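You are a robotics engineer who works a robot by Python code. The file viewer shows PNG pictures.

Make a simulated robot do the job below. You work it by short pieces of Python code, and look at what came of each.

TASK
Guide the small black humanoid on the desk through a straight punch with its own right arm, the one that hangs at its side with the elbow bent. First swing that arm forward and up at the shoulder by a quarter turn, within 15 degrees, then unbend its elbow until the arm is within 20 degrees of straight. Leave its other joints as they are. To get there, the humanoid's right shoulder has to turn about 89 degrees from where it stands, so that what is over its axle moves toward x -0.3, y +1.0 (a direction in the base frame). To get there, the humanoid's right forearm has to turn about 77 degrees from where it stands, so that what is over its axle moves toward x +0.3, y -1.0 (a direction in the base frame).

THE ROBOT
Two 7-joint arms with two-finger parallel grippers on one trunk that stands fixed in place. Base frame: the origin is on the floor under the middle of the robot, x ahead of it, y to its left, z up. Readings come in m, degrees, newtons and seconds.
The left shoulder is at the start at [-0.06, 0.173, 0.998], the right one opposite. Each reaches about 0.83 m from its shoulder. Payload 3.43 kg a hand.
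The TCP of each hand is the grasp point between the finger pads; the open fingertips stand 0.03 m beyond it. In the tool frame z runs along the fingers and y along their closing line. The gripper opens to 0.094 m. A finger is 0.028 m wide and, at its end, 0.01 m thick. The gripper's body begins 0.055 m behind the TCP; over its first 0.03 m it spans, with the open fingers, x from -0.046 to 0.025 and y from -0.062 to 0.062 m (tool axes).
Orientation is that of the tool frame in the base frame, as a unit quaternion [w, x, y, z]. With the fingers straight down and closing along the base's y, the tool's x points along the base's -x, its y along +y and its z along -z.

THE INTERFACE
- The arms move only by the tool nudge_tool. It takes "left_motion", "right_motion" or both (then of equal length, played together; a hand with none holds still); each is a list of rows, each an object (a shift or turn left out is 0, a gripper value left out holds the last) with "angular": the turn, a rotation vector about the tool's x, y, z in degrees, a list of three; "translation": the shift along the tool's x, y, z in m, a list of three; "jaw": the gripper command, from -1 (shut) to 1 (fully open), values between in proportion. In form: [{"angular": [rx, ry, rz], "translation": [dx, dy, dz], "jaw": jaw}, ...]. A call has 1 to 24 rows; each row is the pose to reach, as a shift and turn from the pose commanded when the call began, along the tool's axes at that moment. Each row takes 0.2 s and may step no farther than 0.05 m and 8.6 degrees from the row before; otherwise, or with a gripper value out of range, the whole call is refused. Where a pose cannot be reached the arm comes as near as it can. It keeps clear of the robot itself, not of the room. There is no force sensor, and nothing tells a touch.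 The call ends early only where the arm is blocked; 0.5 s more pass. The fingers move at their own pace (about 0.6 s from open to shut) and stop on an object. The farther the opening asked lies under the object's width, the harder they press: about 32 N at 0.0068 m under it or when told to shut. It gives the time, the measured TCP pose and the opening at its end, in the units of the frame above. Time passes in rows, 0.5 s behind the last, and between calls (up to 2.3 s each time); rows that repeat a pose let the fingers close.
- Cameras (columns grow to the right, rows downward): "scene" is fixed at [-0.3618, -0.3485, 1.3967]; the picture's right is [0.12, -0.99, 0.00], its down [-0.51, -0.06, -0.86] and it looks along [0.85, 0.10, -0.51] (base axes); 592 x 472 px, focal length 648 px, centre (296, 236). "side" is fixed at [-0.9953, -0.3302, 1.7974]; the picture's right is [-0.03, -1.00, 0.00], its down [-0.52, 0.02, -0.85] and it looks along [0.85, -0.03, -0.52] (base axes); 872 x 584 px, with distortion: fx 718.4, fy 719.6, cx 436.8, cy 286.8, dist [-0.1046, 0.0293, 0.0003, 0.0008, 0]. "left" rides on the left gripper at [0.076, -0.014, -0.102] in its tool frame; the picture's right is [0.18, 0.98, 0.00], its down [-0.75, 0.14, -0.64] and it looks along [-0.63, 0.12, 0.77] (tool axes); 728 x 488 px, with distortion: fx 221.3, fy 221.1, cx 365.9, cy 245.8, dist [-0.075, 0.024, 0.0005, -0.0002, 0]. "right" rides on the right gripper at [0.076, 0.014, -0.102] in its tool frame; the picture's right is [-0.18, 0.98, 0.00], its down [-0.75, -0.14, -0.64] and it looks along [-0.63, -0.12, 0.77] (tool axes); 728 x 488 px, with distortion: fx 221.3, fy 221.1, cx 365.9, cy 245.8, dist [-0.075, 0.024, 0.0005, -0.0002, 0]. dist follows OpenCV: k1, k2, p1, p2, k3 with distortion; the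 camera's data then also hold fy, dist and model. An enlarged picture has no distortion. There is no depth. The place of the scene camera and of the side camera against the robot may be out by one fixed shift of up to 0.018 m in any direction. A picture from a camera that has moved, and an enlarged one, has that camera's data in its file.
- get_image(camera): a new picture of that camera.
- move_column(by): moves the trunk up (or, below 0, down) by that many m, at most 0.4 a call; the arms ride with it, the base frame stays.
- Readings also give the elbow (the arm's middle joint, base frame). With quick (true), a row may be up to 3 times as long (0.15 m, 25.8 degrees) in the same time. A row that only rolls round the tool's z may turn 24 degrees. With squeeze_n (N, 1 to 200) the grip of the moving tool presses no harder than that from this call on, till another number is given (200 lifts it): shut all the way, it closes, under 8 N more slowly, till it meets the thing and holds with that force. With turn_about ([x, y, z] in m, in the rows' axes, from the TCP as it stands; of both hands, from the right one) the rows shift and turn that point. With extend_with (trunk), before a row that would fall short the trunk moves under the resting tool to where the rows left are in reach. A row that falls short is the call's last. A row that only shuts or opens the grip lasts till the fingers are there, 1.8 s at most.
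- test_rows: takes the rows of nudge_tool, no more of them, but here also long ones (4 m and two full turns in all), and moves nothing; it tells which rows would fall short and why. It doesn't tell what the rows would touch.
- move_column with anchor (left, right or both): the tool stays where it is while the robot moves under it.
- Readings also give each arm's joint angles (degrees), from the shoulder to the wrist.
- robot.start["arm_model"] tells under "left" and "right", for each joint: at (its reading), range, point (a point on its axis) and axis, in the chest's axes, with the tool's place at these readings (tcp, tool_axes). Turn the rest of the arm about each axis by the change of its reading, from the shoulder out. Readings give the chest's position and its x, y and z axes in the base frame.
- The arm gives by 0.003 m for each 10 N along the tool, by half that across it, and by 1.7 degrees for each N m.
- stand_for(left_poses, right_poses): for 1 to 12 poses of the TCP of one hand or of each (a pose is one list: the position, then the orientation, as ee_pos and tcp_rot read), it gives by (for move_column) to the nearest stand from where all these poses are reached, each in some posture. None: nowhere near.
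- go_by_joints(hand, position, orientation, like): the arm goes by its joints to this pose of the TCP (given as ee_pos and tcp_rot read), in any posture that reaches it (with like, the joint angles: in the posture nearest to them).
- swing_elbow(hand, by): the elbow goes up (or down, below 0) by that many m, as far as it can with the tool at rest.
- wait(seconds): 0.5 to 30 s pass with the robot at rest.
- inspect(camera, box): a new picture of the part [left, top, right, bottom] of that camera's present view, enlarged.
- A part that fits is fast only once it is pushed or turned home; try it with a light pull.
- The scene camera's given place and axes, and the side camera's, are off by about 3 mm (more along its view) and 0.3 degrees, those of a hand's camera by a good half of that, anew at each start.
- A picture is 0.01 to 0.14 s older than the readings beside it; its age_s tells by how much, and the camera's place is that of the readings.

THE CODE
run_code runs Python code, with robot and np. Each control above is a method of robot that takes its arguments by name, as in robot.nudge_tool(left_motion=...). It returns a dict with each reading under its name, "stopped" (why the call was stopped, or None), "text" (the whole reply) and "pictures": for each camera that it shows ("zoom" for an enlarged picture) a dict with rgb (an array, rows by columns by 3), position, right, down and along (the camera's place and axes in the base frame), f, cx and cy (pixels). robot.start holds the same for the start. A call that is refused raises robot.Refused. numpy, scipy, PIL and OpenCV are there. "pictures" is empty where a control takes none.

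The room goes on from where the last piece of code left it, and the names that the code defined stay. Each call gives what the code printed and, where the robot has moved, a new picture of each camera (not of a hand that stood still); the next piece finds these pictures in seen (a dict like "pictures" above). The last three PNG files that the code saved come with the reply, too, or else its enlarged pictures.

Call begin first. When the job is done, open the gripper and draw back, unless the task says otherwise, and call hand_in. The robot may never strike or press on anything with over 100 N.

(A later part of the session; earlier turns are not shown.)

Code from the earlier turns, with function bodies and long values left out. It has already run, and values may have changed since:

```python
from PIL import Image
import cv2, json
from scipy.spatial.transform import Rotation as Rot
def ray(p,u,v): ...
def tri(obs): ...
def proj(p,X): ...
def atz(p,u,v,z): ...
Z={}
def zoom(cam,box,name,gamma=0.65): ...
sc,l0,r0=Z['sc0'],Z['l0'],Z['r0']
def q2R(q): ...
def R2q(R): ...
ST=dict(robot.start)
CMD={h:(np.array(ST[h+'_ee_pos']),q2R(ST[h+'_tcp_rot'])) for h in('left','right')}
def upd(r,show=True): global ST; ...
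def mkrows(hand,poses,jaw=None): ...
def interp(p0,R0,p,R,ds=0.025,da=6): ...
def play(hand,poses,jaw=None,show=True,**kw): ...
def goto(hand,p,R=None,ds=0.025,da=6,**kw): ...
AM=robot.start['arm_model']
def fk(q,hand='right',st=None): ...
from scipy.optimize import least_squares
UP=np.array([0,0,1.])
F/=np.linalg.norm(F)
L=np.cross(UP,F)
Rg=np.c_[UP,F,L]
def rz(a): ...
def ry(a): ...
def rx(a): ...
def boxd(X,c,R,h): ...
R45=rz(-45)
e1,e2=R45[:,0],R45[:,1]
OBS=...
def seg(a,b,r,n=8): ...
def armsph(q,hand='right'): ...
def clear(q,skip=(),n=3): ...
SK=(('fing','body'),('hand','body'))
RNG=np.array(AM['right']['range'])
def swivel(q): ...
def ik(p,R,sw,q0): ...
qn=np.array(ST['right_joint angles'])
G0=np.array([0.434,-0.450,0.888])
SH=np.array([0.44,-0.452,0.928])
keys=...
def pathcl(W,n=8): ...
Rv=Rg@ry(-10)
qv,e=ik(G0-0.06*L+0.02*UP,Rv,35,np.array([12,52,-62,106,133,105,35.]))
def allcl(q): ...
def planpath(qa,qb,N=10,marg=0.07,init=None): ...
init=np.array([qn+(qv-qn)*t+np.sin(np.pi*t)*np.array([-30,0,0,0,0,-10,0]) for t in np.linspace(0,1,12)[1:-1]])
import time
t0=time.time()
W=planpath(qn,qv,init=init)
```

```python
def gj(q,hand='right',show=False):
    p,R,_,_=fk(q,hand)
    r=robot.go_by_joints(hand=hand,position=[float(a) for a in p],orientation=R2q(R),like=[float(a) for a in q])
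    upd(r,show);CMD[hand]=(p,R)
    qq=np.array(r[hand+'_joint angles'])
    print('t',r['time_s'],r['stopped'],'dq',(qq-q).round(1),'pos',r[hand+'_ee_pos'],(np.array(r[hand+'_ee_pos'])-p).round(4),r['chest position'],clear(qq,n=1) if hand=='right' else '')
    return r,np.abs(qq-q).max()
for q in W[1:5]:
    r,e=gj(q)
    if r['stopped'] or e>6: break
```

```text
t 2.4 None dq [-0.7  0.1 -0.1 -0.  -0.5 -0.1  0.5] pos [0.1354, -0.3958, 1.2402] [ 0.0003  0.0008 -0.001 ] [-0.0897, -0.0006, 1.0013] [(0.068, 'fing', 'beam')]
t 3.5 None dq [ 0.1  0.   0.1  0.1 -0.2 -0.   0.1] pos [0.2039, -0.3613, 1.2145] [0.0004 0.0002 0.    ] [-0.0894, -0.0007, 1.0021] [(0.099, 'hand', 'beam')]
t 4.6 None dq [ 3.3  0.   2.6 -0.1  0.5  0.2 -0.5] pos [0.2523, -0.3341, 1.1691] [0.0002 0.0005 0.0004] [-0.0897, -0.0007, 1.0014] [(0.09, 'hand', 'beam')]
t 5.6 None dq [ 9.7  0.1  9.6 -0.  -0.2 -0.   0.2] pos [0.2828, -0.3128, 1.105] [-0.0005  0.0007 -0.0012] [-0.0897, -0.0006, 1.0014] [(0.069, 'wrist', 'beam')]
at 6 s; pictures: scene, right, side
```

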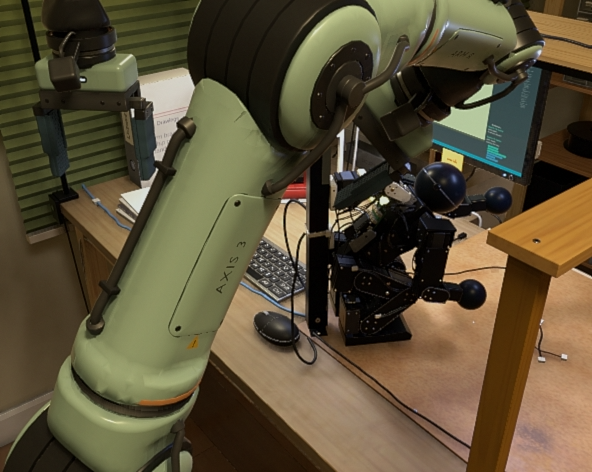

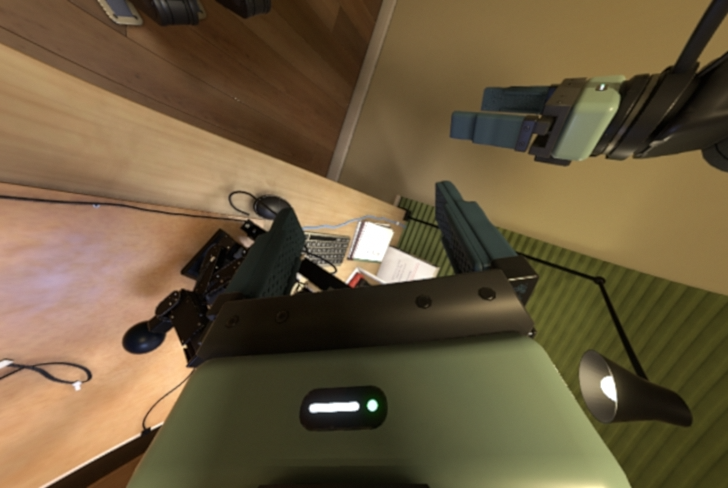

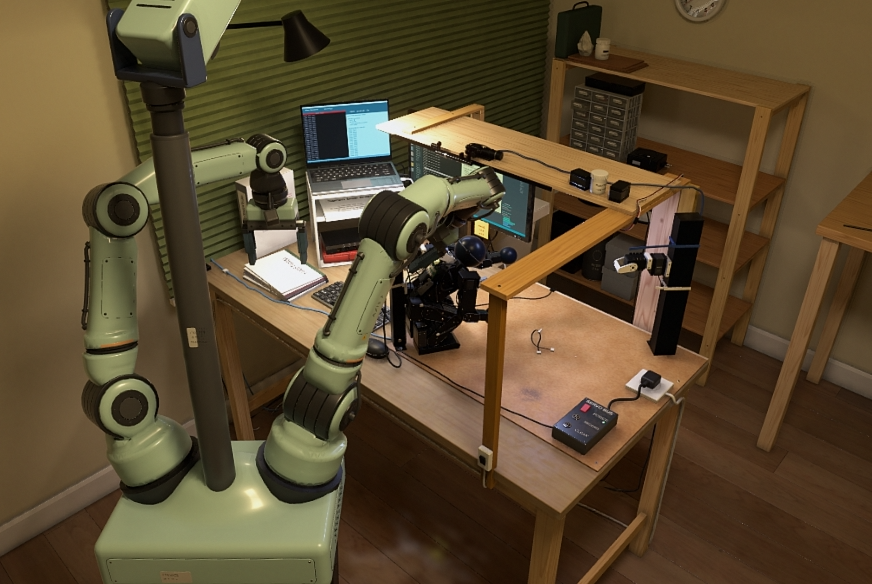

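```python
S2=dict(seen)
for q in W[5:8]:
    r,e=gj(q)
    if r['stopped'] or e>12: break
```

```text
t 6.8 None dq [ 5.5 -0.3  6.2 -0.  -0.8 -0.5  0.5] pos [0.2972, -0.3028, 1.0376] [ 0.0003 -0.0007 -0.0003] [-0.0896, -0.0007, 1.0015] [(0.069, 'wrist', 'beam')]
t 7.9 None dq [ 3.4 -0.6  4.2  0.1 -0.7 -0.8  0.7] pos [0.2955, -0.3072, 0.9719] [-0.0006  0.     -0.    ] [-0.0897, -0.0007, 1.0016] [(0.063, 'elbow', 'beam')]
t 9.0 None dq [ 2.6 -1.1  3.8  0.  -1.3 -1.6  1.1] pos [0.2897, -0.3297, 0.9134] [-0.0003  0.0006 -0.0004] [-0.0894, -0.0006, 1.0017] [(0.062, 'elbow', 'beam')]
at 9 s; pictures: scene, right, side
```

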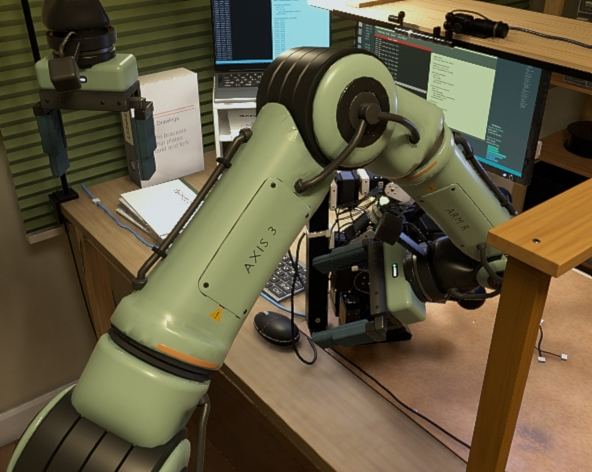

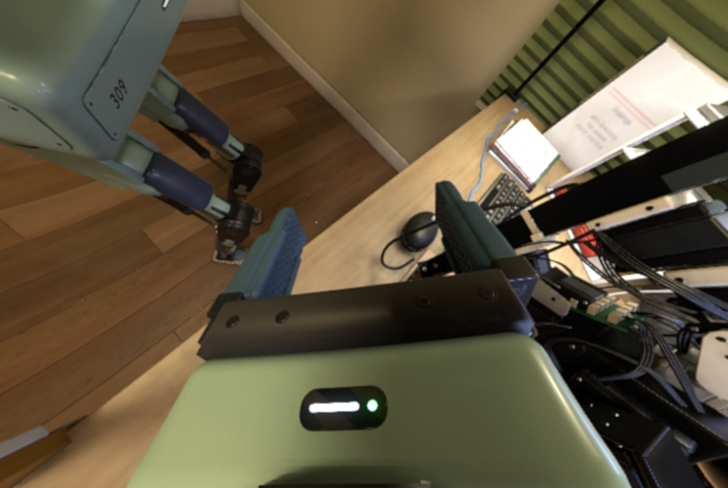

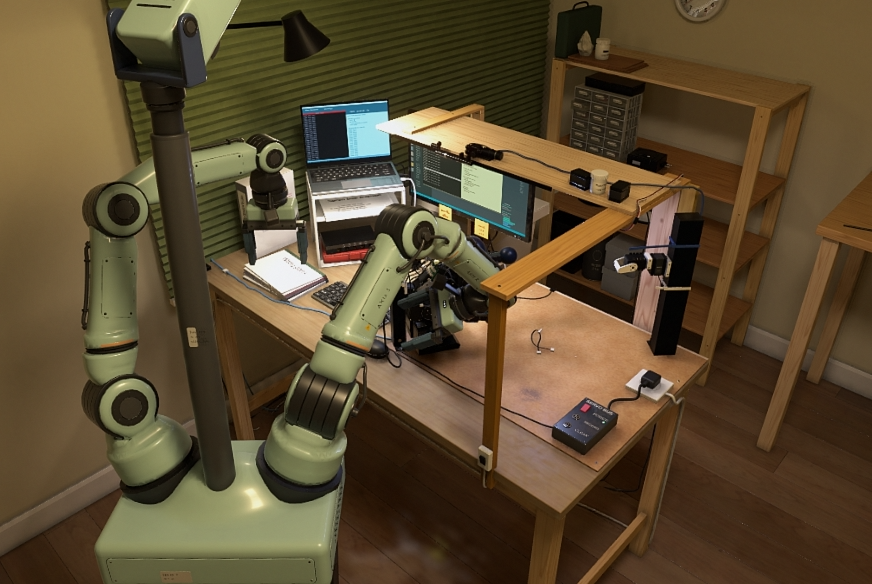

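```python
S3=dict(seen)
for q in W[8:]:
    r,e=gj(q)
    if r['stopped'] or e>8: break
```

```text
t 10.0 None dq [ 0.6 -0.1  0.7 -0.3 -0.2 -0.1 -0.1] pos [0.299, -0.3684, 0.8735] [ 0.0014 -0.0001  0.0001] [-0.0896, -0.0006, 1.0015] [(0.069, 'fore', 'beam')]
t 11.1 None dq [ 1.3 -0.9  2.1 -0.1 -0.9 -1.1 -0. ] pos [0.3177, -0.4165, 0.8563] [ 0.0003 -0.0002 -0.0005] [-0.0894, -0.0007, 1.0019] [(0.066, 'fore', 'beam')]
t 12.1 None dq [ 2.1 -2.6  4.1 -0.4 -2.8 -2.9 -0.1] pos [0.3466, -0.4616, 0.8721] [-0.0003 -0.0016 -0.0001] [-0.0887, -0.0002, 1.0012] [(0.059, 'fore', 'post')]
t 13.4 None dq [ 2.4 -2.9  4.6 -0.1 -2.5 -3.1 -2.1] pos [0.3774, -0.4654, 0.9076] [ 0.0007 -0.0003  0.0002] [-0.0887, -0.0002, 1.0014] [(0.045, 'wrist', 'post')]
at 13 s; pictures: scene, right, side
```

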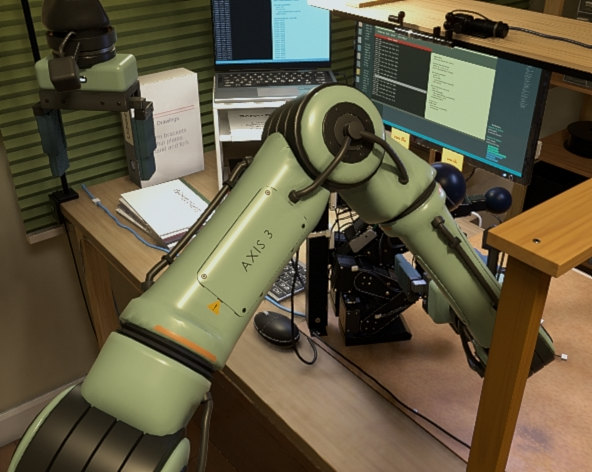

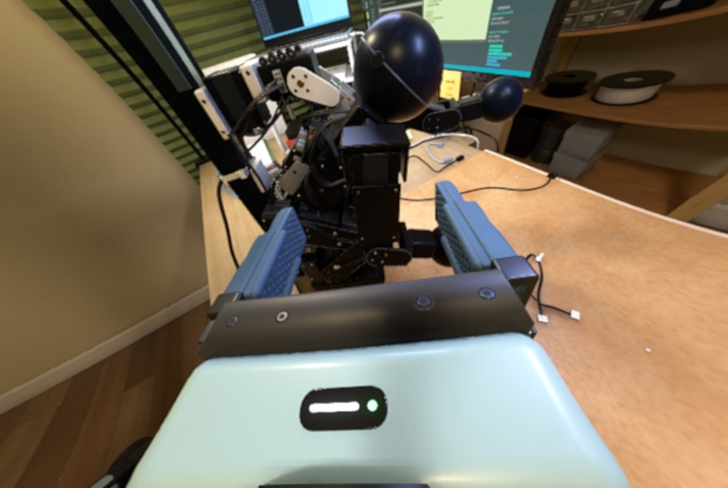

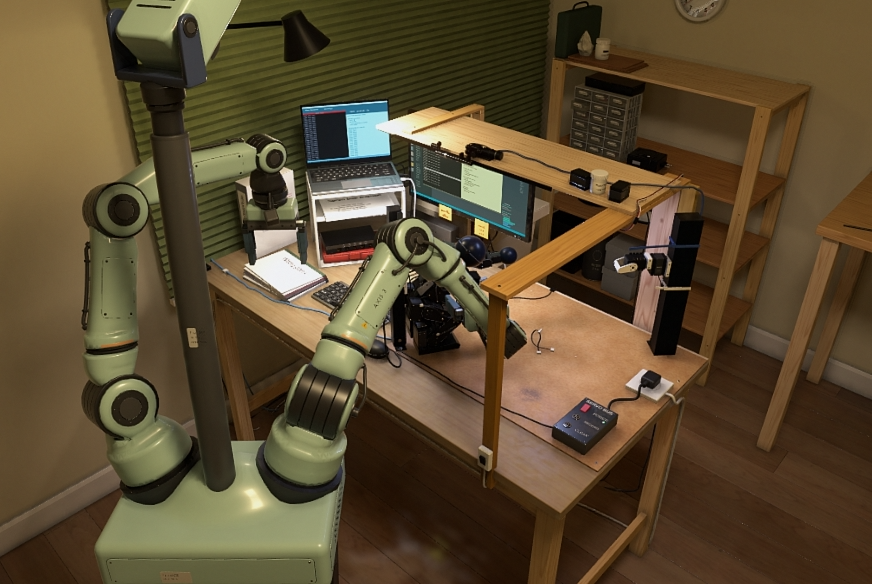

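```python
S4=dict(seen)
zoom('right',[290,110,490,280],'v1',0.55)
zoom('right',[320,110,440,200],'v1a',0.55)
zoom('right',[330,180,460,275],'v1b',0.55)
```

```text
at 13 s; pictures: v1.png, v1a.png, v1b.png
```

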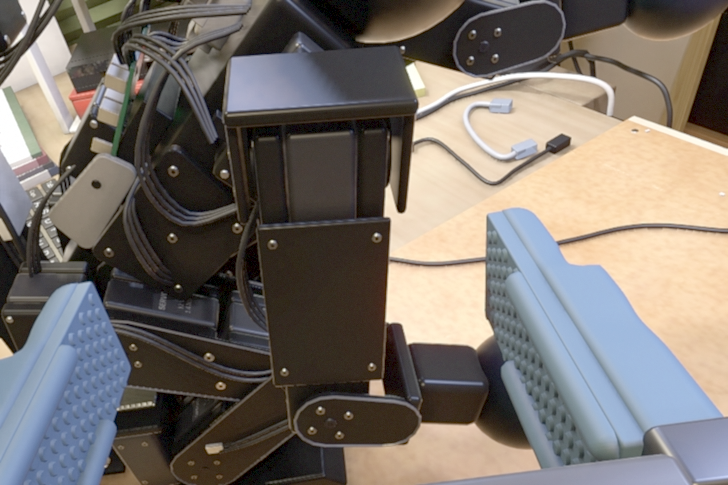

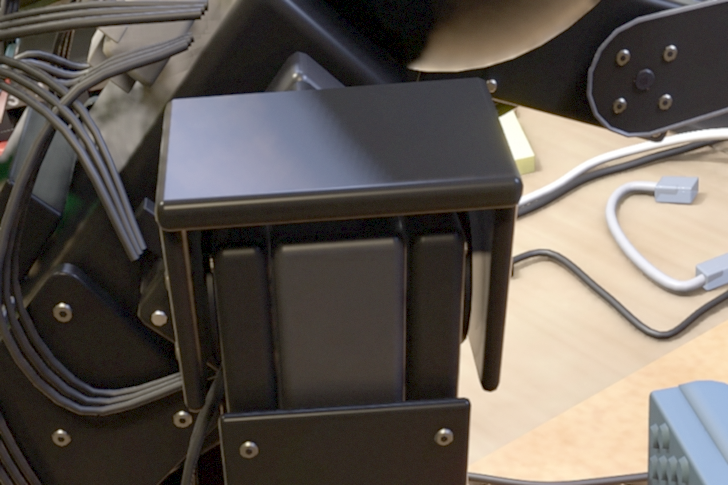

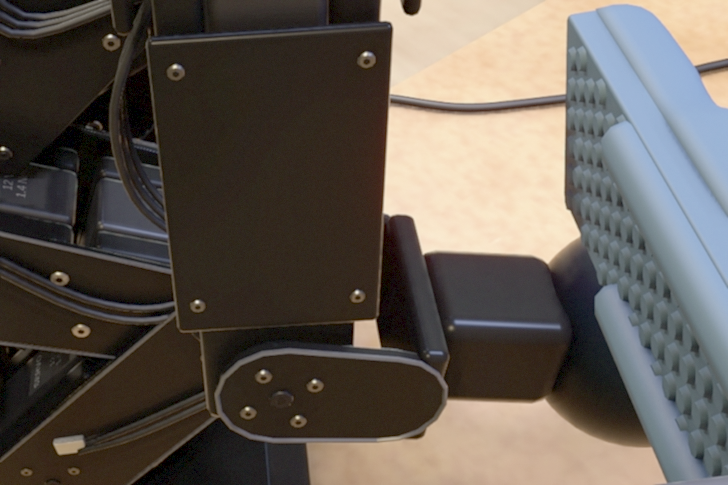

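```python
def st():
    q=np.array(ST['right_joint angles']);print('swivel',round(swivel(q),1),clear(q,SK,3))
p1=G0-0.068*L+0.01*F+0.015*UP
R1=Rg@ry(-5)@rz(-80)
print(robot.test_rows(right_motion=mkrows('right',interp(*CMD['right'],p1,R1)))['text'])
r=goto('right',p1,Rg@ry(-5)@rz(-20));st()
if swivel(np.array(ST['right_joint angles']))>22:
    r=goto('right',p1,R1);st()
```

```text
every row is in reach
stopped None | t 14.6
   right_ee_pos [0.3697, -0.4779, 0.9035]
   right_tcp_rot [0.031, 0.702, 0.222, 0.676]
   right_grip_width 0.0942
   right_joint angles [15.1, 41.8, -55.9, 105.3, 121.8, 100.8, 13.3]
   right_elbow [0.1758, -0.3332, 1.147]
   chest position [-0.0884, -0.0003, 1.0014]
swivel 30.1 [(0.042, 'wrist', 'post'), (0.047, 'fore', 'post'), (0.074, 'elbow', 'beam')]
stopped None | t 17.3
   right_ee_pos [0.3709, -0.4762, 0.9031]
   right_tcp_rot [0.364, 0.497, 0.544, 0.57]
   right_grip_width 0.0942
   right_joint angles [16.2, 40.8, -53.8, 105.3, 121.0, 99.4, -47.6]
   right_elbow [0.1723, -0.3412, 1.151]
   chest position [-0.0885, -0.0004, 1.0015]
swivel 28.3 [(0.042, 'wrist', 'post'), (0.046, 'fore', 'post'), (0.067, 'elbow', 'beam')]
at 17 s; pictures: scene, right, side
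```

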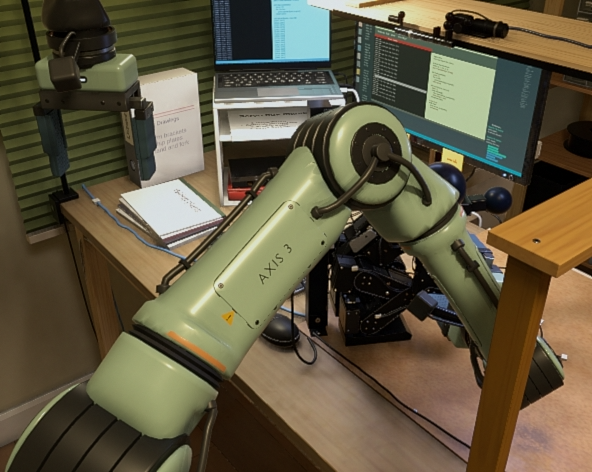

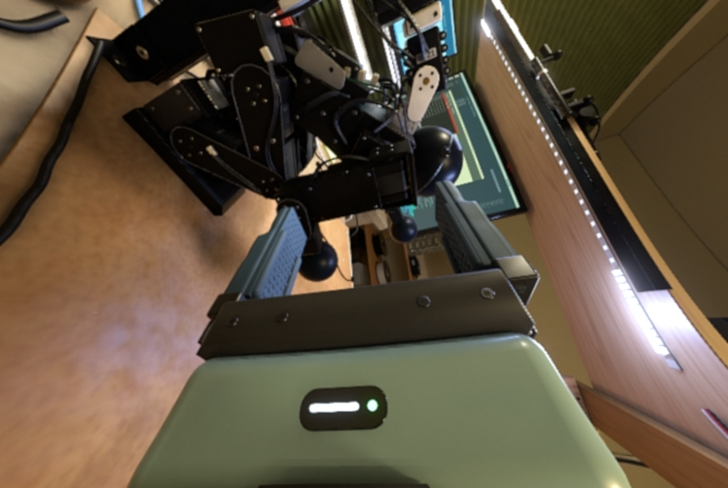

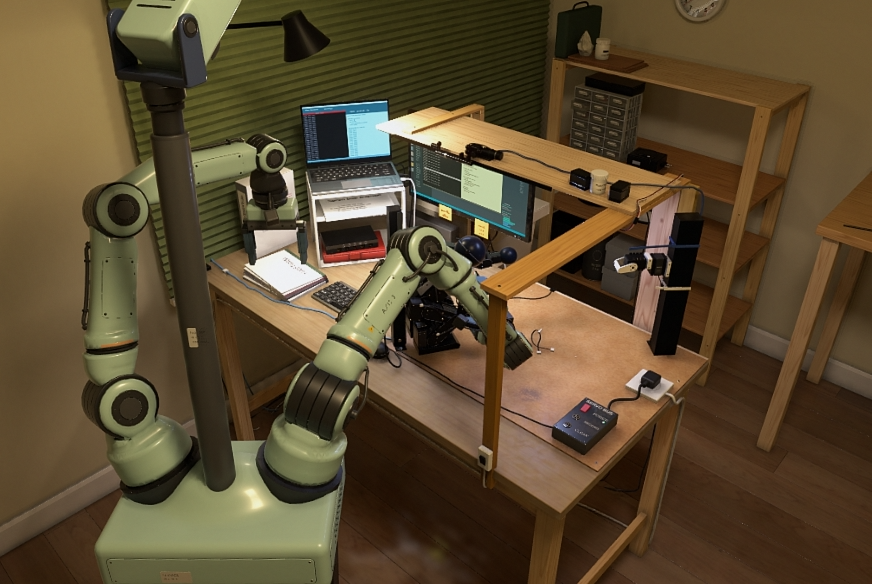

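```python
S5=dict(seen)
zoom('right',[260,120,450,290],'v2',0.5)
zoom('right',[330,120,450,220],'v2a',0.5)
zoom('right',[265,160,385,285],'v2b',0.5)
```

```text
at 17 s; pictures: v2.png, v2a.png, v2b.png
```

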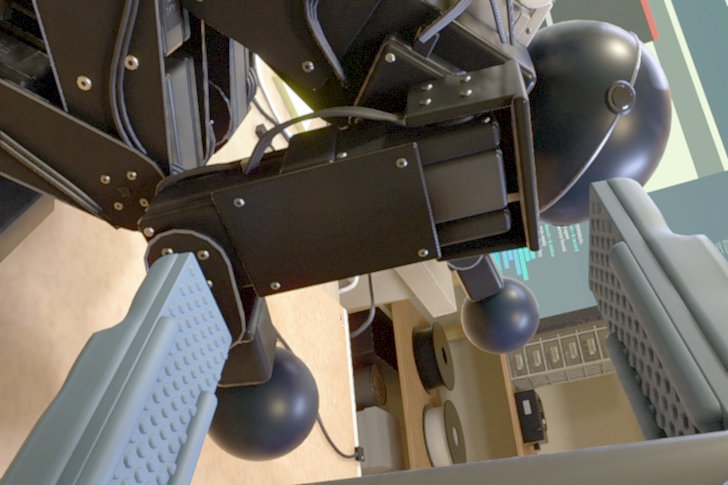

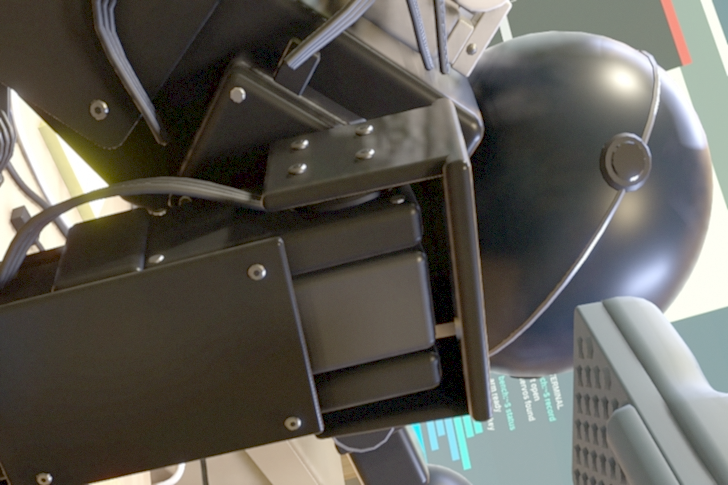

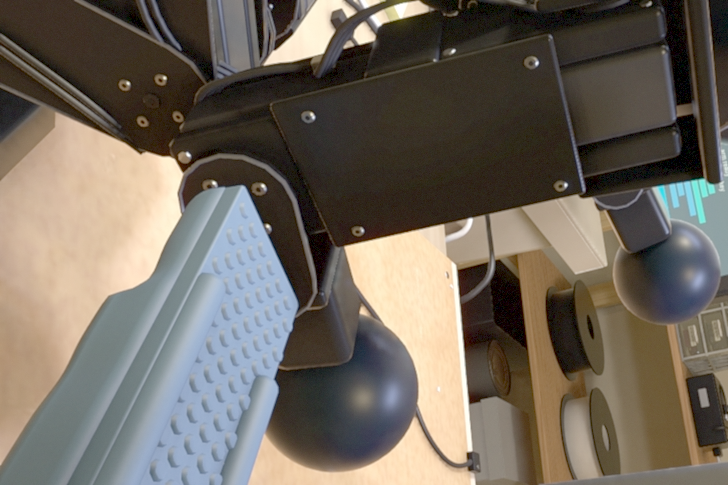

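```python
r=goto('right',p1+0.01*F,Rg@ry(-5)@rz(70),da=8);st()
zoom('right',[290,90,480,280],'v3',0.5)
```

```text
stopped None | t 21.5
   right_ee_pos [0.3748, -0.4875, 0.9035]
   right_tcp_rot [-0.458, 0.652, -0.34, 0.499]
   right_grip_width 0.0942
   right_joint angles [30.6, 34.0, -33.5, 102.6, 112.0, 88.9, 99.1]
   right_elbow [0.1346, -0.3708, 1.1639]
   chest position [-0.0884, -0.0004, 1.0017]
swivel 14.3 [(0.011, 'elbow', 'beam'), (0.015, 'elbow', 'post'), (0.027, 'fore', 'beam')]
at 21 s; pictures: scene, right, side, v3.png
```

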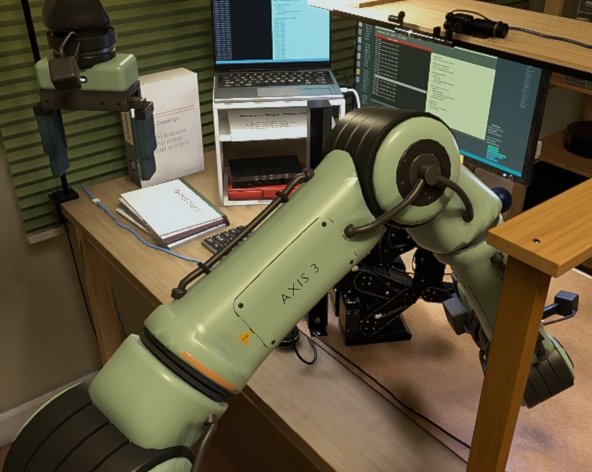

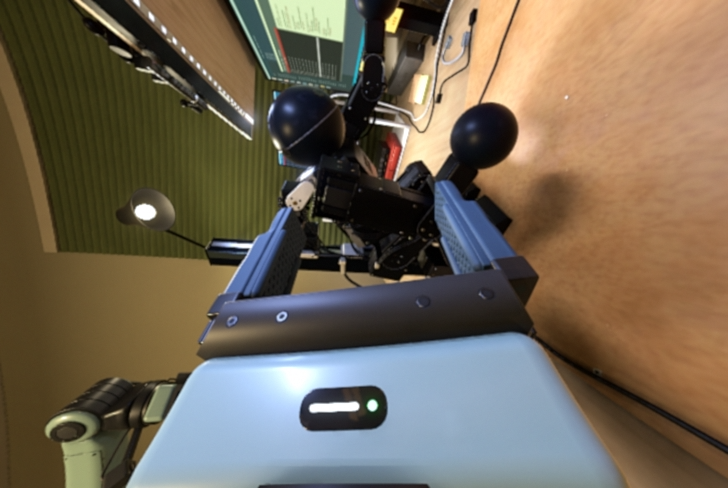

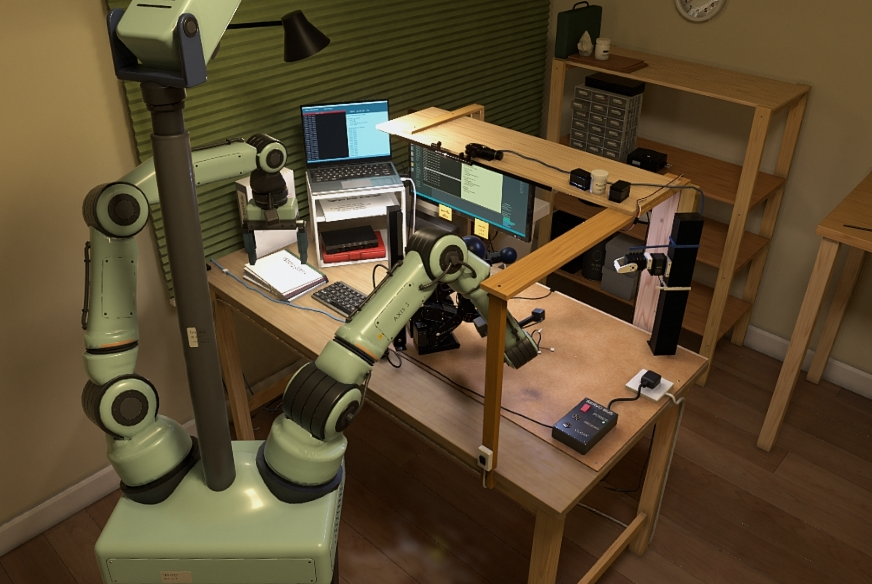

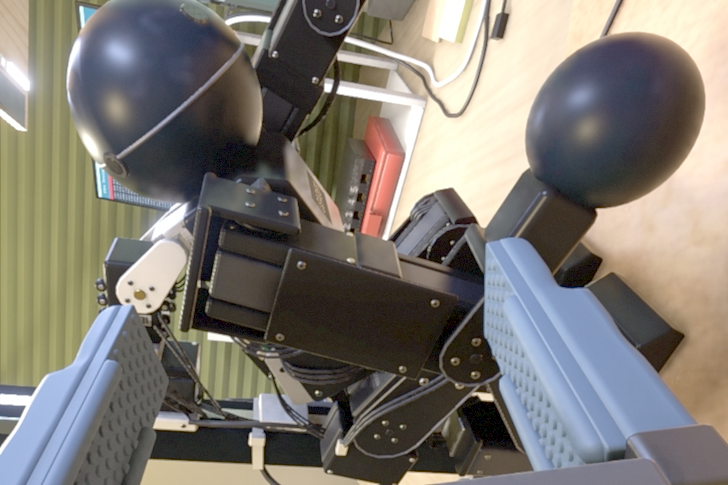

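```python
S6=dict(seen)
r=upd(robot.swing_elbow(hand='right',by=-0.012));st()
if swivel(np.array(ST['right_joint angles']))>16:
    r=upd(robot.swing_elbow(hand='right',by=-0.035));st()
v1,v1a,v1b,v2,v2a,v2b,v3=[Z[k] for k in 'v1 v1a v1b v2 v2a v2b v3'.split()]
pts={}
def T(n,obs):
    X,e=tri(obs);pts[n]=X;print(n,X,'f,l,z',np.round([X@F,X@L,X[2]],4),e)
T('RU',[(v1b,176,72),(v2b,531,63),(v3,278,337)])
T('FU',[(v1b,366,60),(v2b,561,186),(v3,301,265)])
T('RL',[(v1b,197,306),(v2b,308,117),(v3,402,369)])
T('FL',[(v1b,357,296),(v2b,358,231),(v3,435,303)])
T('elb',[(v1b,281,398),(v3,473,362)])
T('capFO',[(v1a,520,182),(v2a,488,418),(v3,197,207)])
T('capRO',[(v1a,160,206),(v2a,466,164),(v3,181,329)])
T('capRI',[(v1a,168,100),(v2a,450,99)])
T('capFI',[(v1a,486,79),(v3,206,174)])
T('rollR',[(v2a,331,150),(l0,340,315)])
T('rollF',[(v3,267,201),(sc,1,1)][:1]+[(v1a,495,300)])
T('fist',[(v2b,341,391),(S6['right'],484,135),(r0,136,327)])
T('Lelb',[(v1a,645,79),(v3,323,12)])
T('ear',[(v2a,627,161),(v3,116,165)])
T('headc',[(S4['right'],400,67),(S6['right'],306,126),(S5['right'],433,156)])
T('Lfist',[(S4['right'],502,99),(v2b,666,272)])
```

```text
stopped None | t 22.4
   right_ee_pos [0.375, -0.4871, 0.9036]
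   right_tcp_rot [-0.456, 0.655, -0.339, 0.499]
   right_grip_width 0.0942
   right_joint angles [22.5, 37.7, -45.4, 102.6, 116.8, 94.7, 101.7]
   right_elbow [0.1538, -0.3534, 1.1547]
   chest position [-0.0887, -0.0003, 1.0009]
swivel 22.4 [(0.041, 'elbow', 'beam'), (0.043, 'fore', 'post'), (0.045, 'elbow', 'post')]
stopped None | t 23.4
   right_ee_pos [0.3741, -0.4883, 0.9022]
   right_tcp_rot [-0.455, 0.655, -0.34, 0.499]
   right_grip_width 0.0942
   right_joint angles [11.5, 48.7, -65.1, 102.7, 128.7, 106.6, 109.3]
   right_elbow [0.2037, -0.3214, 1.1194]
   chest position [-0.0895, -0.0006, 1.0034]
swivel 40.0 [(0.05, 'wrist', 'post'), (0.055, 'fore', 'post'), (0.086, 'hand', 'desk')]
RU [ 0.4168 -0.4506  0.906 ] f,l,z [0.5434 0.2854 0.906 ] [0.0002, 0.0005, 0.0007]
FU [ 0.4239 -0.4765  0.9025] f,l,z [0.5703 0.2855 0.9025] [0.0003, 0.0003, 0.0004]
RL [ 0.4107 -0.4467  0.8622] f,l,z [0.5381 0.2805 0.8622] [0.0003, 0.0003, 0.0006]
FL [ 0.4178 -0.4725  0.8587] f,l,z [0.5648 0.2806 0.8587] [0.0002, 0.0002, 0.0004]
elb [ 0.4066 -0.4592  0.8427] f,l,z [0.5491 0.2733 0.8427] [0.0001, 0.0001]
capFO [ 0.4316 -0.4867  0.9337] f,l,z [0.5821 0.2903 0.9337] [0.0003, 0.0008, 0.0009]
capRO [ 0.4209 -0.4456  0.9387] f,l,z [0.5397 0.2906 0.9387] [0.0004, 0.0003, 0.0003]
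capRI [ 0.4503 -0.4373  0.9387] f,l,z [0.5393 0.3212 0.9387] [0.0004, 0.0004]
capFI [ 0.4602 -0.479   0.934 ] f,l,z [0.5821 0.3199 0.934 ] [0.0, 0.0]
rollR [ 0.443  -0.439   0.9188] f,l,z [0.5391 0.3137 0.9188] [0.0007, 0.0007]
rollF [ 0.4429 -0.4825  0.9131] f,l,z [0.581  0.3023 0.9131] [0.0017, 0.0017]
fist [ 0.4508 -0.5225  0.8187] f,l,z [0.6217 0.2995 0.8187] [0.0017, 0.0017, 0.0031]
Lelb [ 0.5541 -0.4983  0.8941] f,l,z [0.6252 0.4055 0.8941] [0.0, 0.0]
ear [ 0.4867 -0.4601  0.9687] f,l,z [0.5708 0.3504 0.9687] [0.0002, 0.0002]
headc [ 0.5273 -0.4667  0.957 ] f,l,z [0.5877 0.3879 0.957 ] [0.0033, 0.0012, 0.0037]
Lfist [ 0.6047 -0.5735  0.8968] f,l,z [0.711  0.4349 0.8968] [0.0005, 0.0005]
at 23 s; pictures: scene, side
```

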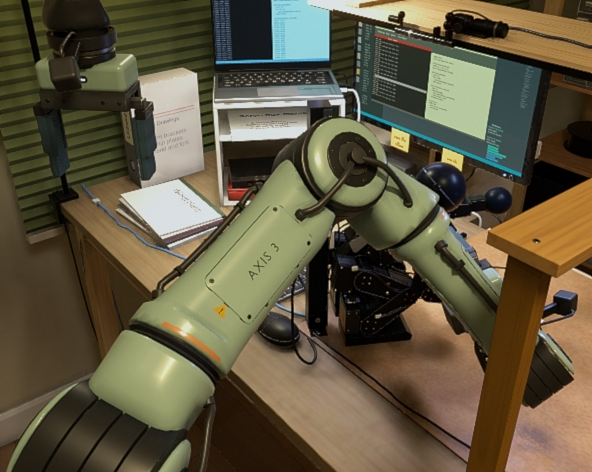

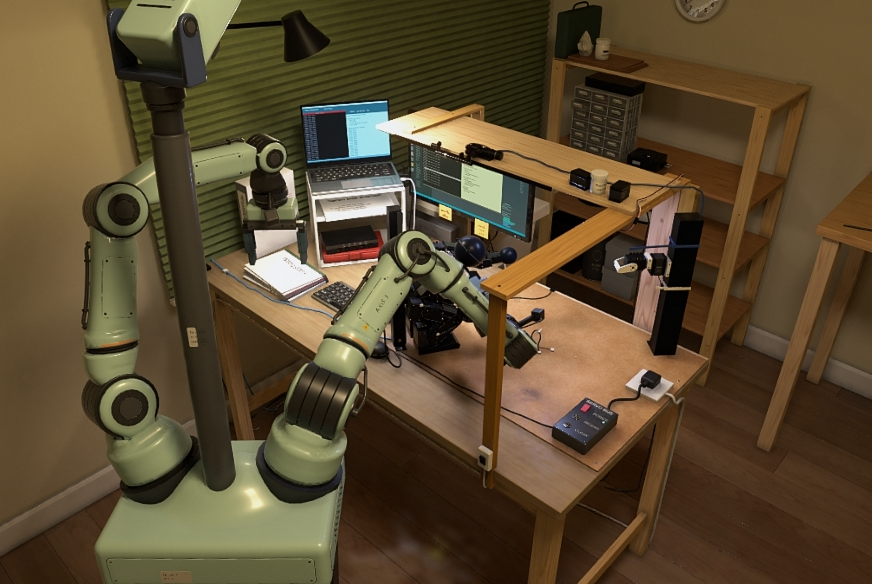

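```python
def B(f,l,z): return F*f+L*l+UP*z
def flz(X): return np.round([X@F,X@L,X[2]],4)
def onplane(p,u,v,X0,n):
    o,d=ray(p,u,v);return o+d*((X0-o)@n)/(d@n)
th0=-7.0
def armdirs(th):
    t=np.radians(th);return F*np.cos(t)+UP*np.sin(t), F*np.sin(t)-UP*np.cos(t)  # front, down
fr,dn=armdirs(th0)
capR=(pts['capRO']+pts['capRI'])/2;capF=(pts['capFO']+pts['capFI'])/2
print('rear screws',[flz(onplane(v2a,u,v,capR-fr*0.0005,fr)) for u,v in [(299,145),(364,130),(298,169),(365,154)]])
print('front screws',[flz(onplane(v3,u,v,capF+fr*0.0005,fr)) for u,v in [(251,190),(283,198),(250,205),(283,213)]])
T('pservo screw',[(v2a,238,95),(v1a,159,318)])
T('torso screw',[(v2a,99,109),(v1a,182,419)])
T('thigh screw',[(v2,131,63),(v1,209,357)])
T('thigh screw2',[(v2,84,83),(v1,221,386)])
T('knee',[(v2b,151,101),(v3,436,374)][:1]+[(r0,306,290)])
zoom('right',[290,140,410,230],'v3a',0.45)
```

```text
rear screws [array([0.5359, 0.3127, 0.9136]), array([0.5372, 0.313 , 0.9243]), array([0.5359, 0.3012, 0.9139]), array([0.5372, 0.3014, 0.9243])]
front screws [array([0.5808, 0.3146, 0.9191]), array([0.5795, 0.3149, 0.9083]), array([0.5809, 0.3013, 0.9193]), array([0.5796, 0.3017, 0.9088])]
pservo screw [ 0.4527 -0.4254  0.9045] f,l,z [0.5284 0.3266 0.9045] [0.0003, 0.0003]
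torso screw [ 0.4635 -0.4188  0.8768] f,l,z [0.5249 0.3387 0.8768] [0.0003, 0.0003]
thigh screw [ 0.4399 -0.4027  0.8335] f,l,z [0.5032 0.3201 0.8335] [0.0003, 0.0003]
thigh screw2 [ 0.4395 -0.4028  0.8162] f,l,z [0.5032 0.3197 0.8162] [0.0001, 0.0001]
knee [ 0.4826 -0.4339  0.7817] f,l,z [0.5444 0.3532 0.7817] [0.0013, 0.0013]
at 23 s; pictures: v3a.png
```

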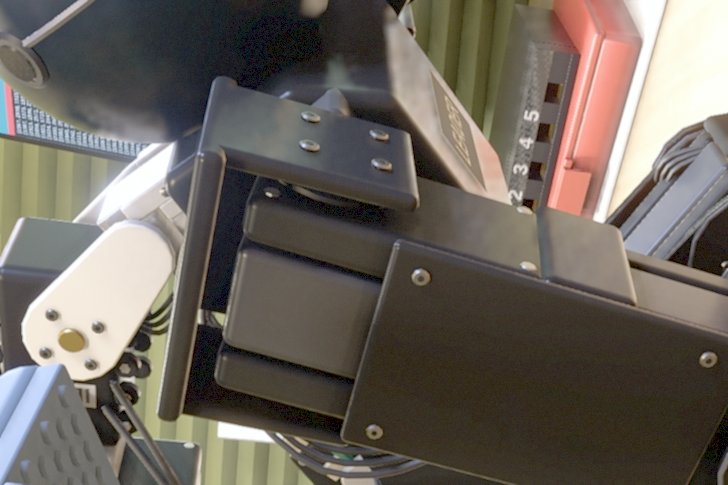

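```python
def keep_elbow(lo=33,tgt=42):
    q=np.array(ST['right_joint angles']);s=swivel(q)
    if s<lo:
        p,R,P,_=fk(q);q2,e=ik(p,R,tgt,q);dz=fk(q2)[2][3][2]-P[3][2]
        r=upd(robot.swing_elbow(hand='right',by=float(dz)),False)
        print('  elbow swung',round(dz,3),'swivel',round(s),'->',round(swivel(np.array(ST['right_joint angles']))),r['stopped'])
def safe(poses,n=5,jaw=None,**kw):
    for i in range(0,len(poses),n):
        r=play('right',poses[i:i+n],jaw=jaw,show=False,**kw)
        q=np.array(ST['right_joint angles'])
        print('t',ST['time_s'],'flz',flz(np.array(ST['right_ee_pos'])),'err',(flz(np.array(ST['right_ee_pos'])-CMD['right'][0])*1000).round(1),'rerr',Rot.from_matrix(CMD['right'][1].T@q2R(ST['right_tcp_rot'])).as_rotvec(degrees=True).round(1),'w',ST['right_grip_width'],'sw',round(swivel(q)),clear(q,SK,1))
        if r['stopped']: return r
        keep_elbow()
    return r
SHf,SHz=0.5583,0.9164
def upose(th,l=0.286,s=0.042):
    fr,dn=armdirs(th);return B(SHf,l,SHz)+dn*s, Rg@rz(-th)
r=safe(interp(*CMD['right'],*upose(th0,0.235,0.042)),jaw=0.4)
```

```text
t 25.0 flz [0.5621 0.2358 0.8896] err [ 1.2  1.3 -0.5] rerr [ 0.   0.1 -0. ] w 0.066 sw 28 [(0.042, 'wrist', 'post')]
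  elbow swung -0.03 swivel 28 -> 42 None
t 27.2 flz [0.5524 0.2347 0.877 ] err [-2.1 -0.2 -0.3] rerr [-0.3  0.1 -0.1] w 0.066 sw 32 [(0.039, 'wrist', 'post')]
  elbow swung -0.023 swivel 32 -> 40 None
t 28.7 flz [0.5526 0.2348 0.8742] err [-0.6 -0.2 -0.5] rerr [-0.  -0.1 -0. ] w 0.066 sw 38 [(0.04, 'wrist', 'post')]
at 29 s; pictures: scene, right, side
```

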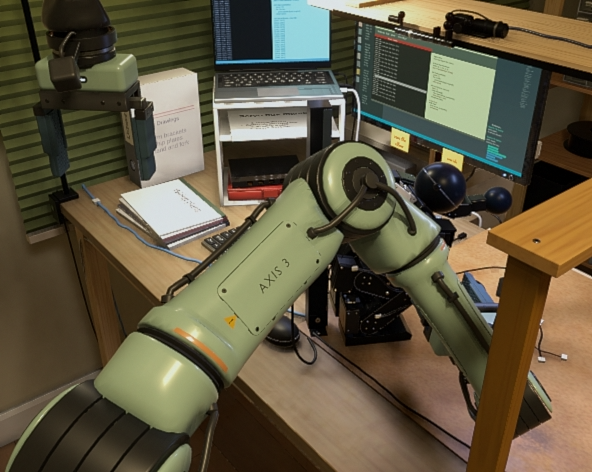

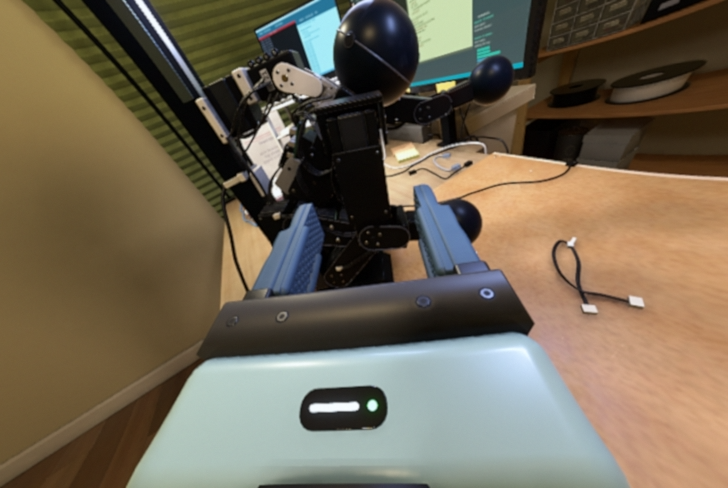

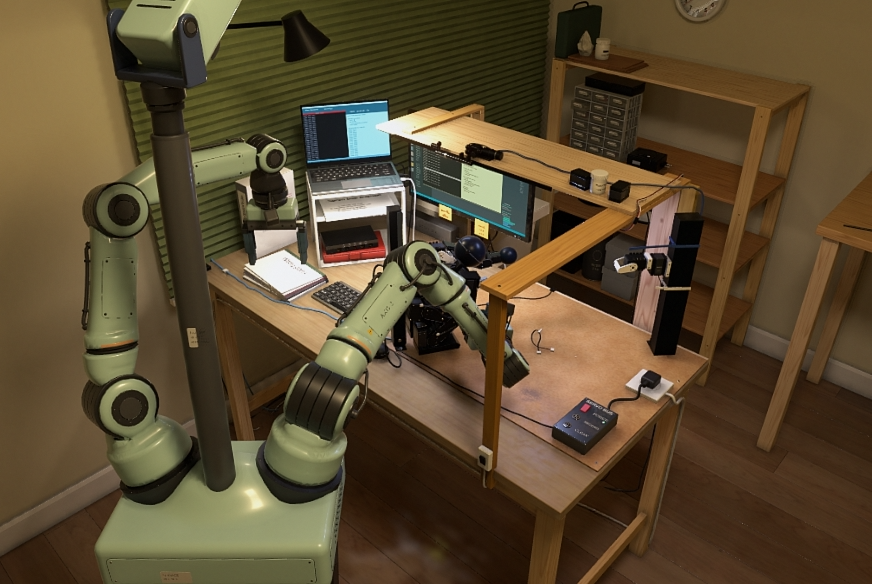

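```python
def overlay(name,P,col=(255,0,0)):
    p=Z[name];im=np.array(Image.open(name+'.png')).copy()
    for u,v in proj(p,np.array(P)): cv2.circle(im,(int(round(u)),int(round(v))),5,col,1)
    Image.fromarray(im).save(name+'_o.png')
zoom('right',[280,80,490,270],'p0',0.5)
overlay('p0',[pts[k] for k in 'RU FU RL FL elb capFO capRO Lelb ear fist'.split()]+[pts['pservo screw'],pts['thigh screw']])
r=safe(interp(*CMD['right'],*upose(th0,0.268),ds=0.012))
zoom('right',[260,60,500,290],'p1',0.5)
```

```text
t 29.8 flz [0.5534 0.2679 0.8741] err [ 0.3 -0.1 -0.6] rerr [-0.  -0.1  0.1] w 0.066 sw 32 [(0.068, 'wrist', 'post')]
  elbow swung -0.022 swivel 32 -> 40 None
at 31 s; pictures: scene, right, side, p0.png, p0_o.png, p1.png
```

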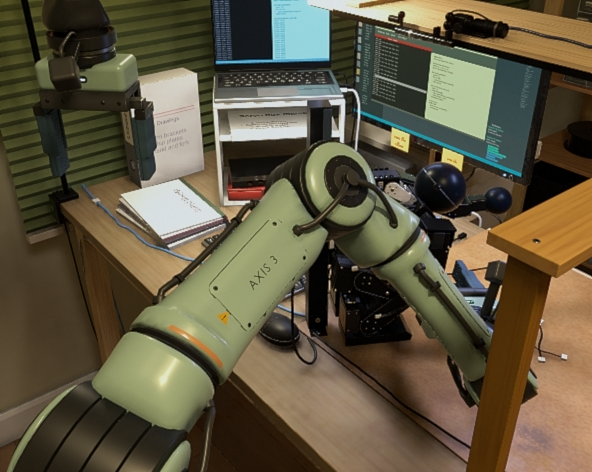

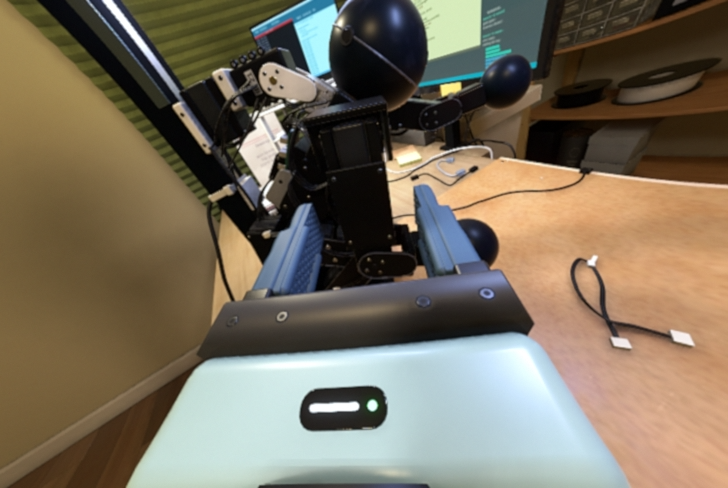

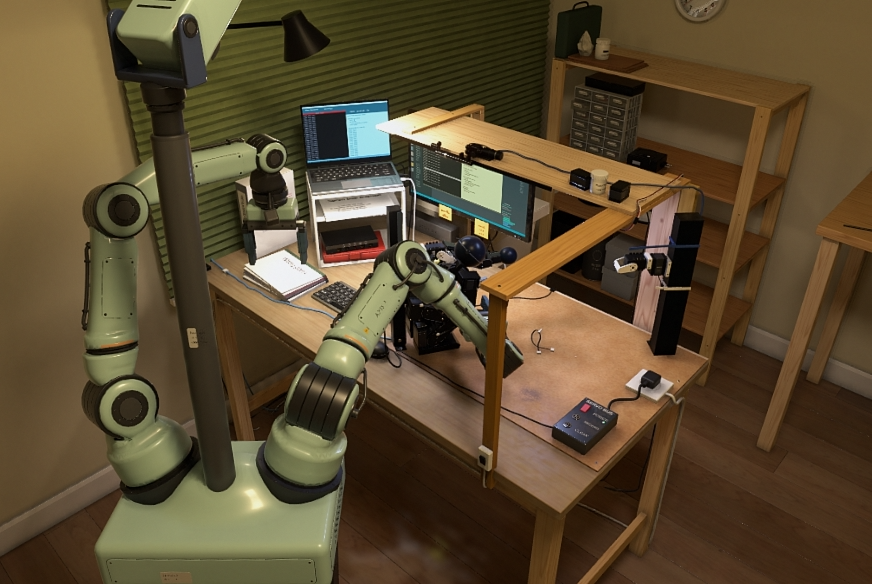

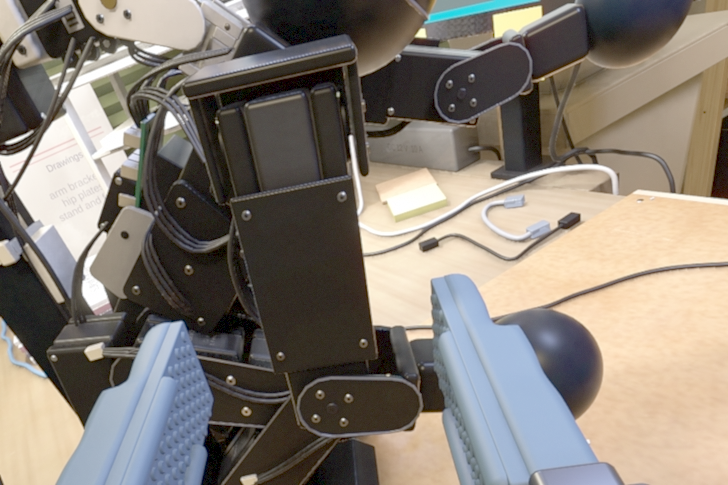

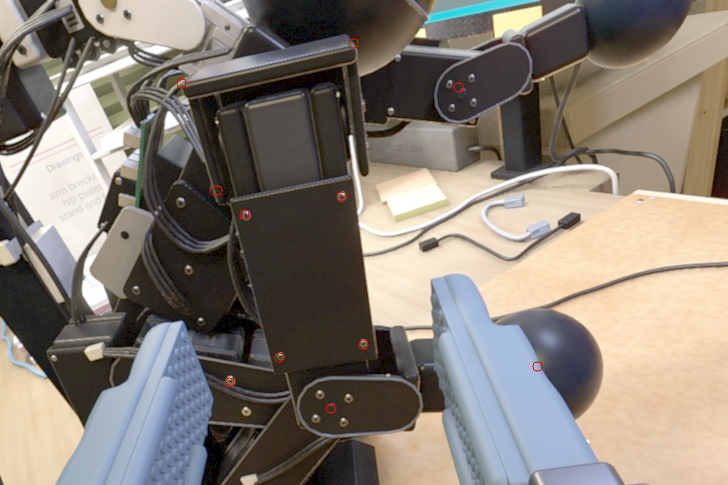

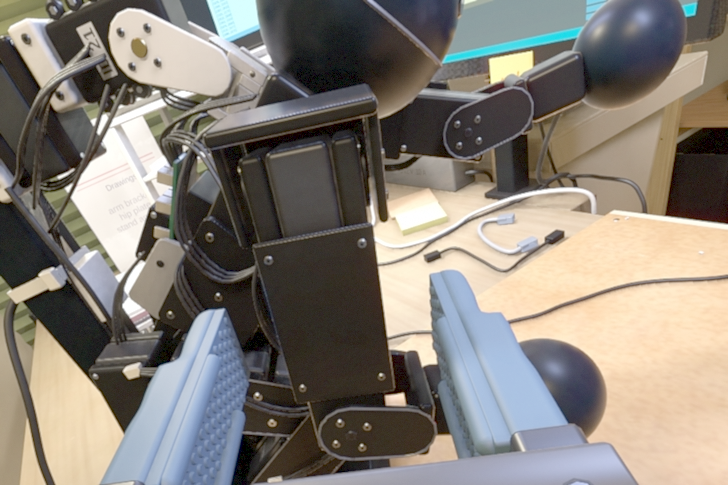

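```python
r=safe(interp(*CMD['right'],*upose(th0),ds=0.009))
zoom('right',[250,40,520,300],'g0',0.5)
r=play('right',[CMD['right']]*1,jaw=-1,squeeze_n=12)
r=upd(robot.wait(seconds=1.0))
zoom('right',[250,40,520,300],'g1',0.5)
```

```text
t 31.6 flz [0.5529 0.2856 0.8746] err [-0.3 -0.4 -0.1] rerr [-0.  -0.1 -0. ] w 0.066 sw 36 [(0.07, 'wrist', 'desk')]
stopped None | t 34.0
   right_ee_pos [0.4192, -0.4596, 0.8733]
   right_tcp_rot [-0.135, 0.706, 0.049, 0.693]
   right_grip_width 0.0358
   right_joint angles [11.3, 53.1, -57.1, 98.9, 136.2, 103.9, 43.7]
   right_elbow [0.2198, -0.3128, 1.0974]
   chest position [-0.0885, 0.0002, 1.0027]
stopped None | t 35.0
   right_ee_pos [0.4192, -0.4596, 0.8733]
   right_tcp_rot [-0.135, 0.706, 0.049, 0.693]
   right_grip_width 0.0358
   right_joint angles [11.4, 53.1, -57.1, 98.9, 136.2, 103.9, 43.7]
   right_elbow [0.2198, -0.3128, 1.0974]
   chest position [-0.0885, 0.0002, 1.0027]
at 35 s; pictures: scene, right, side, g0.png, g1.png
```

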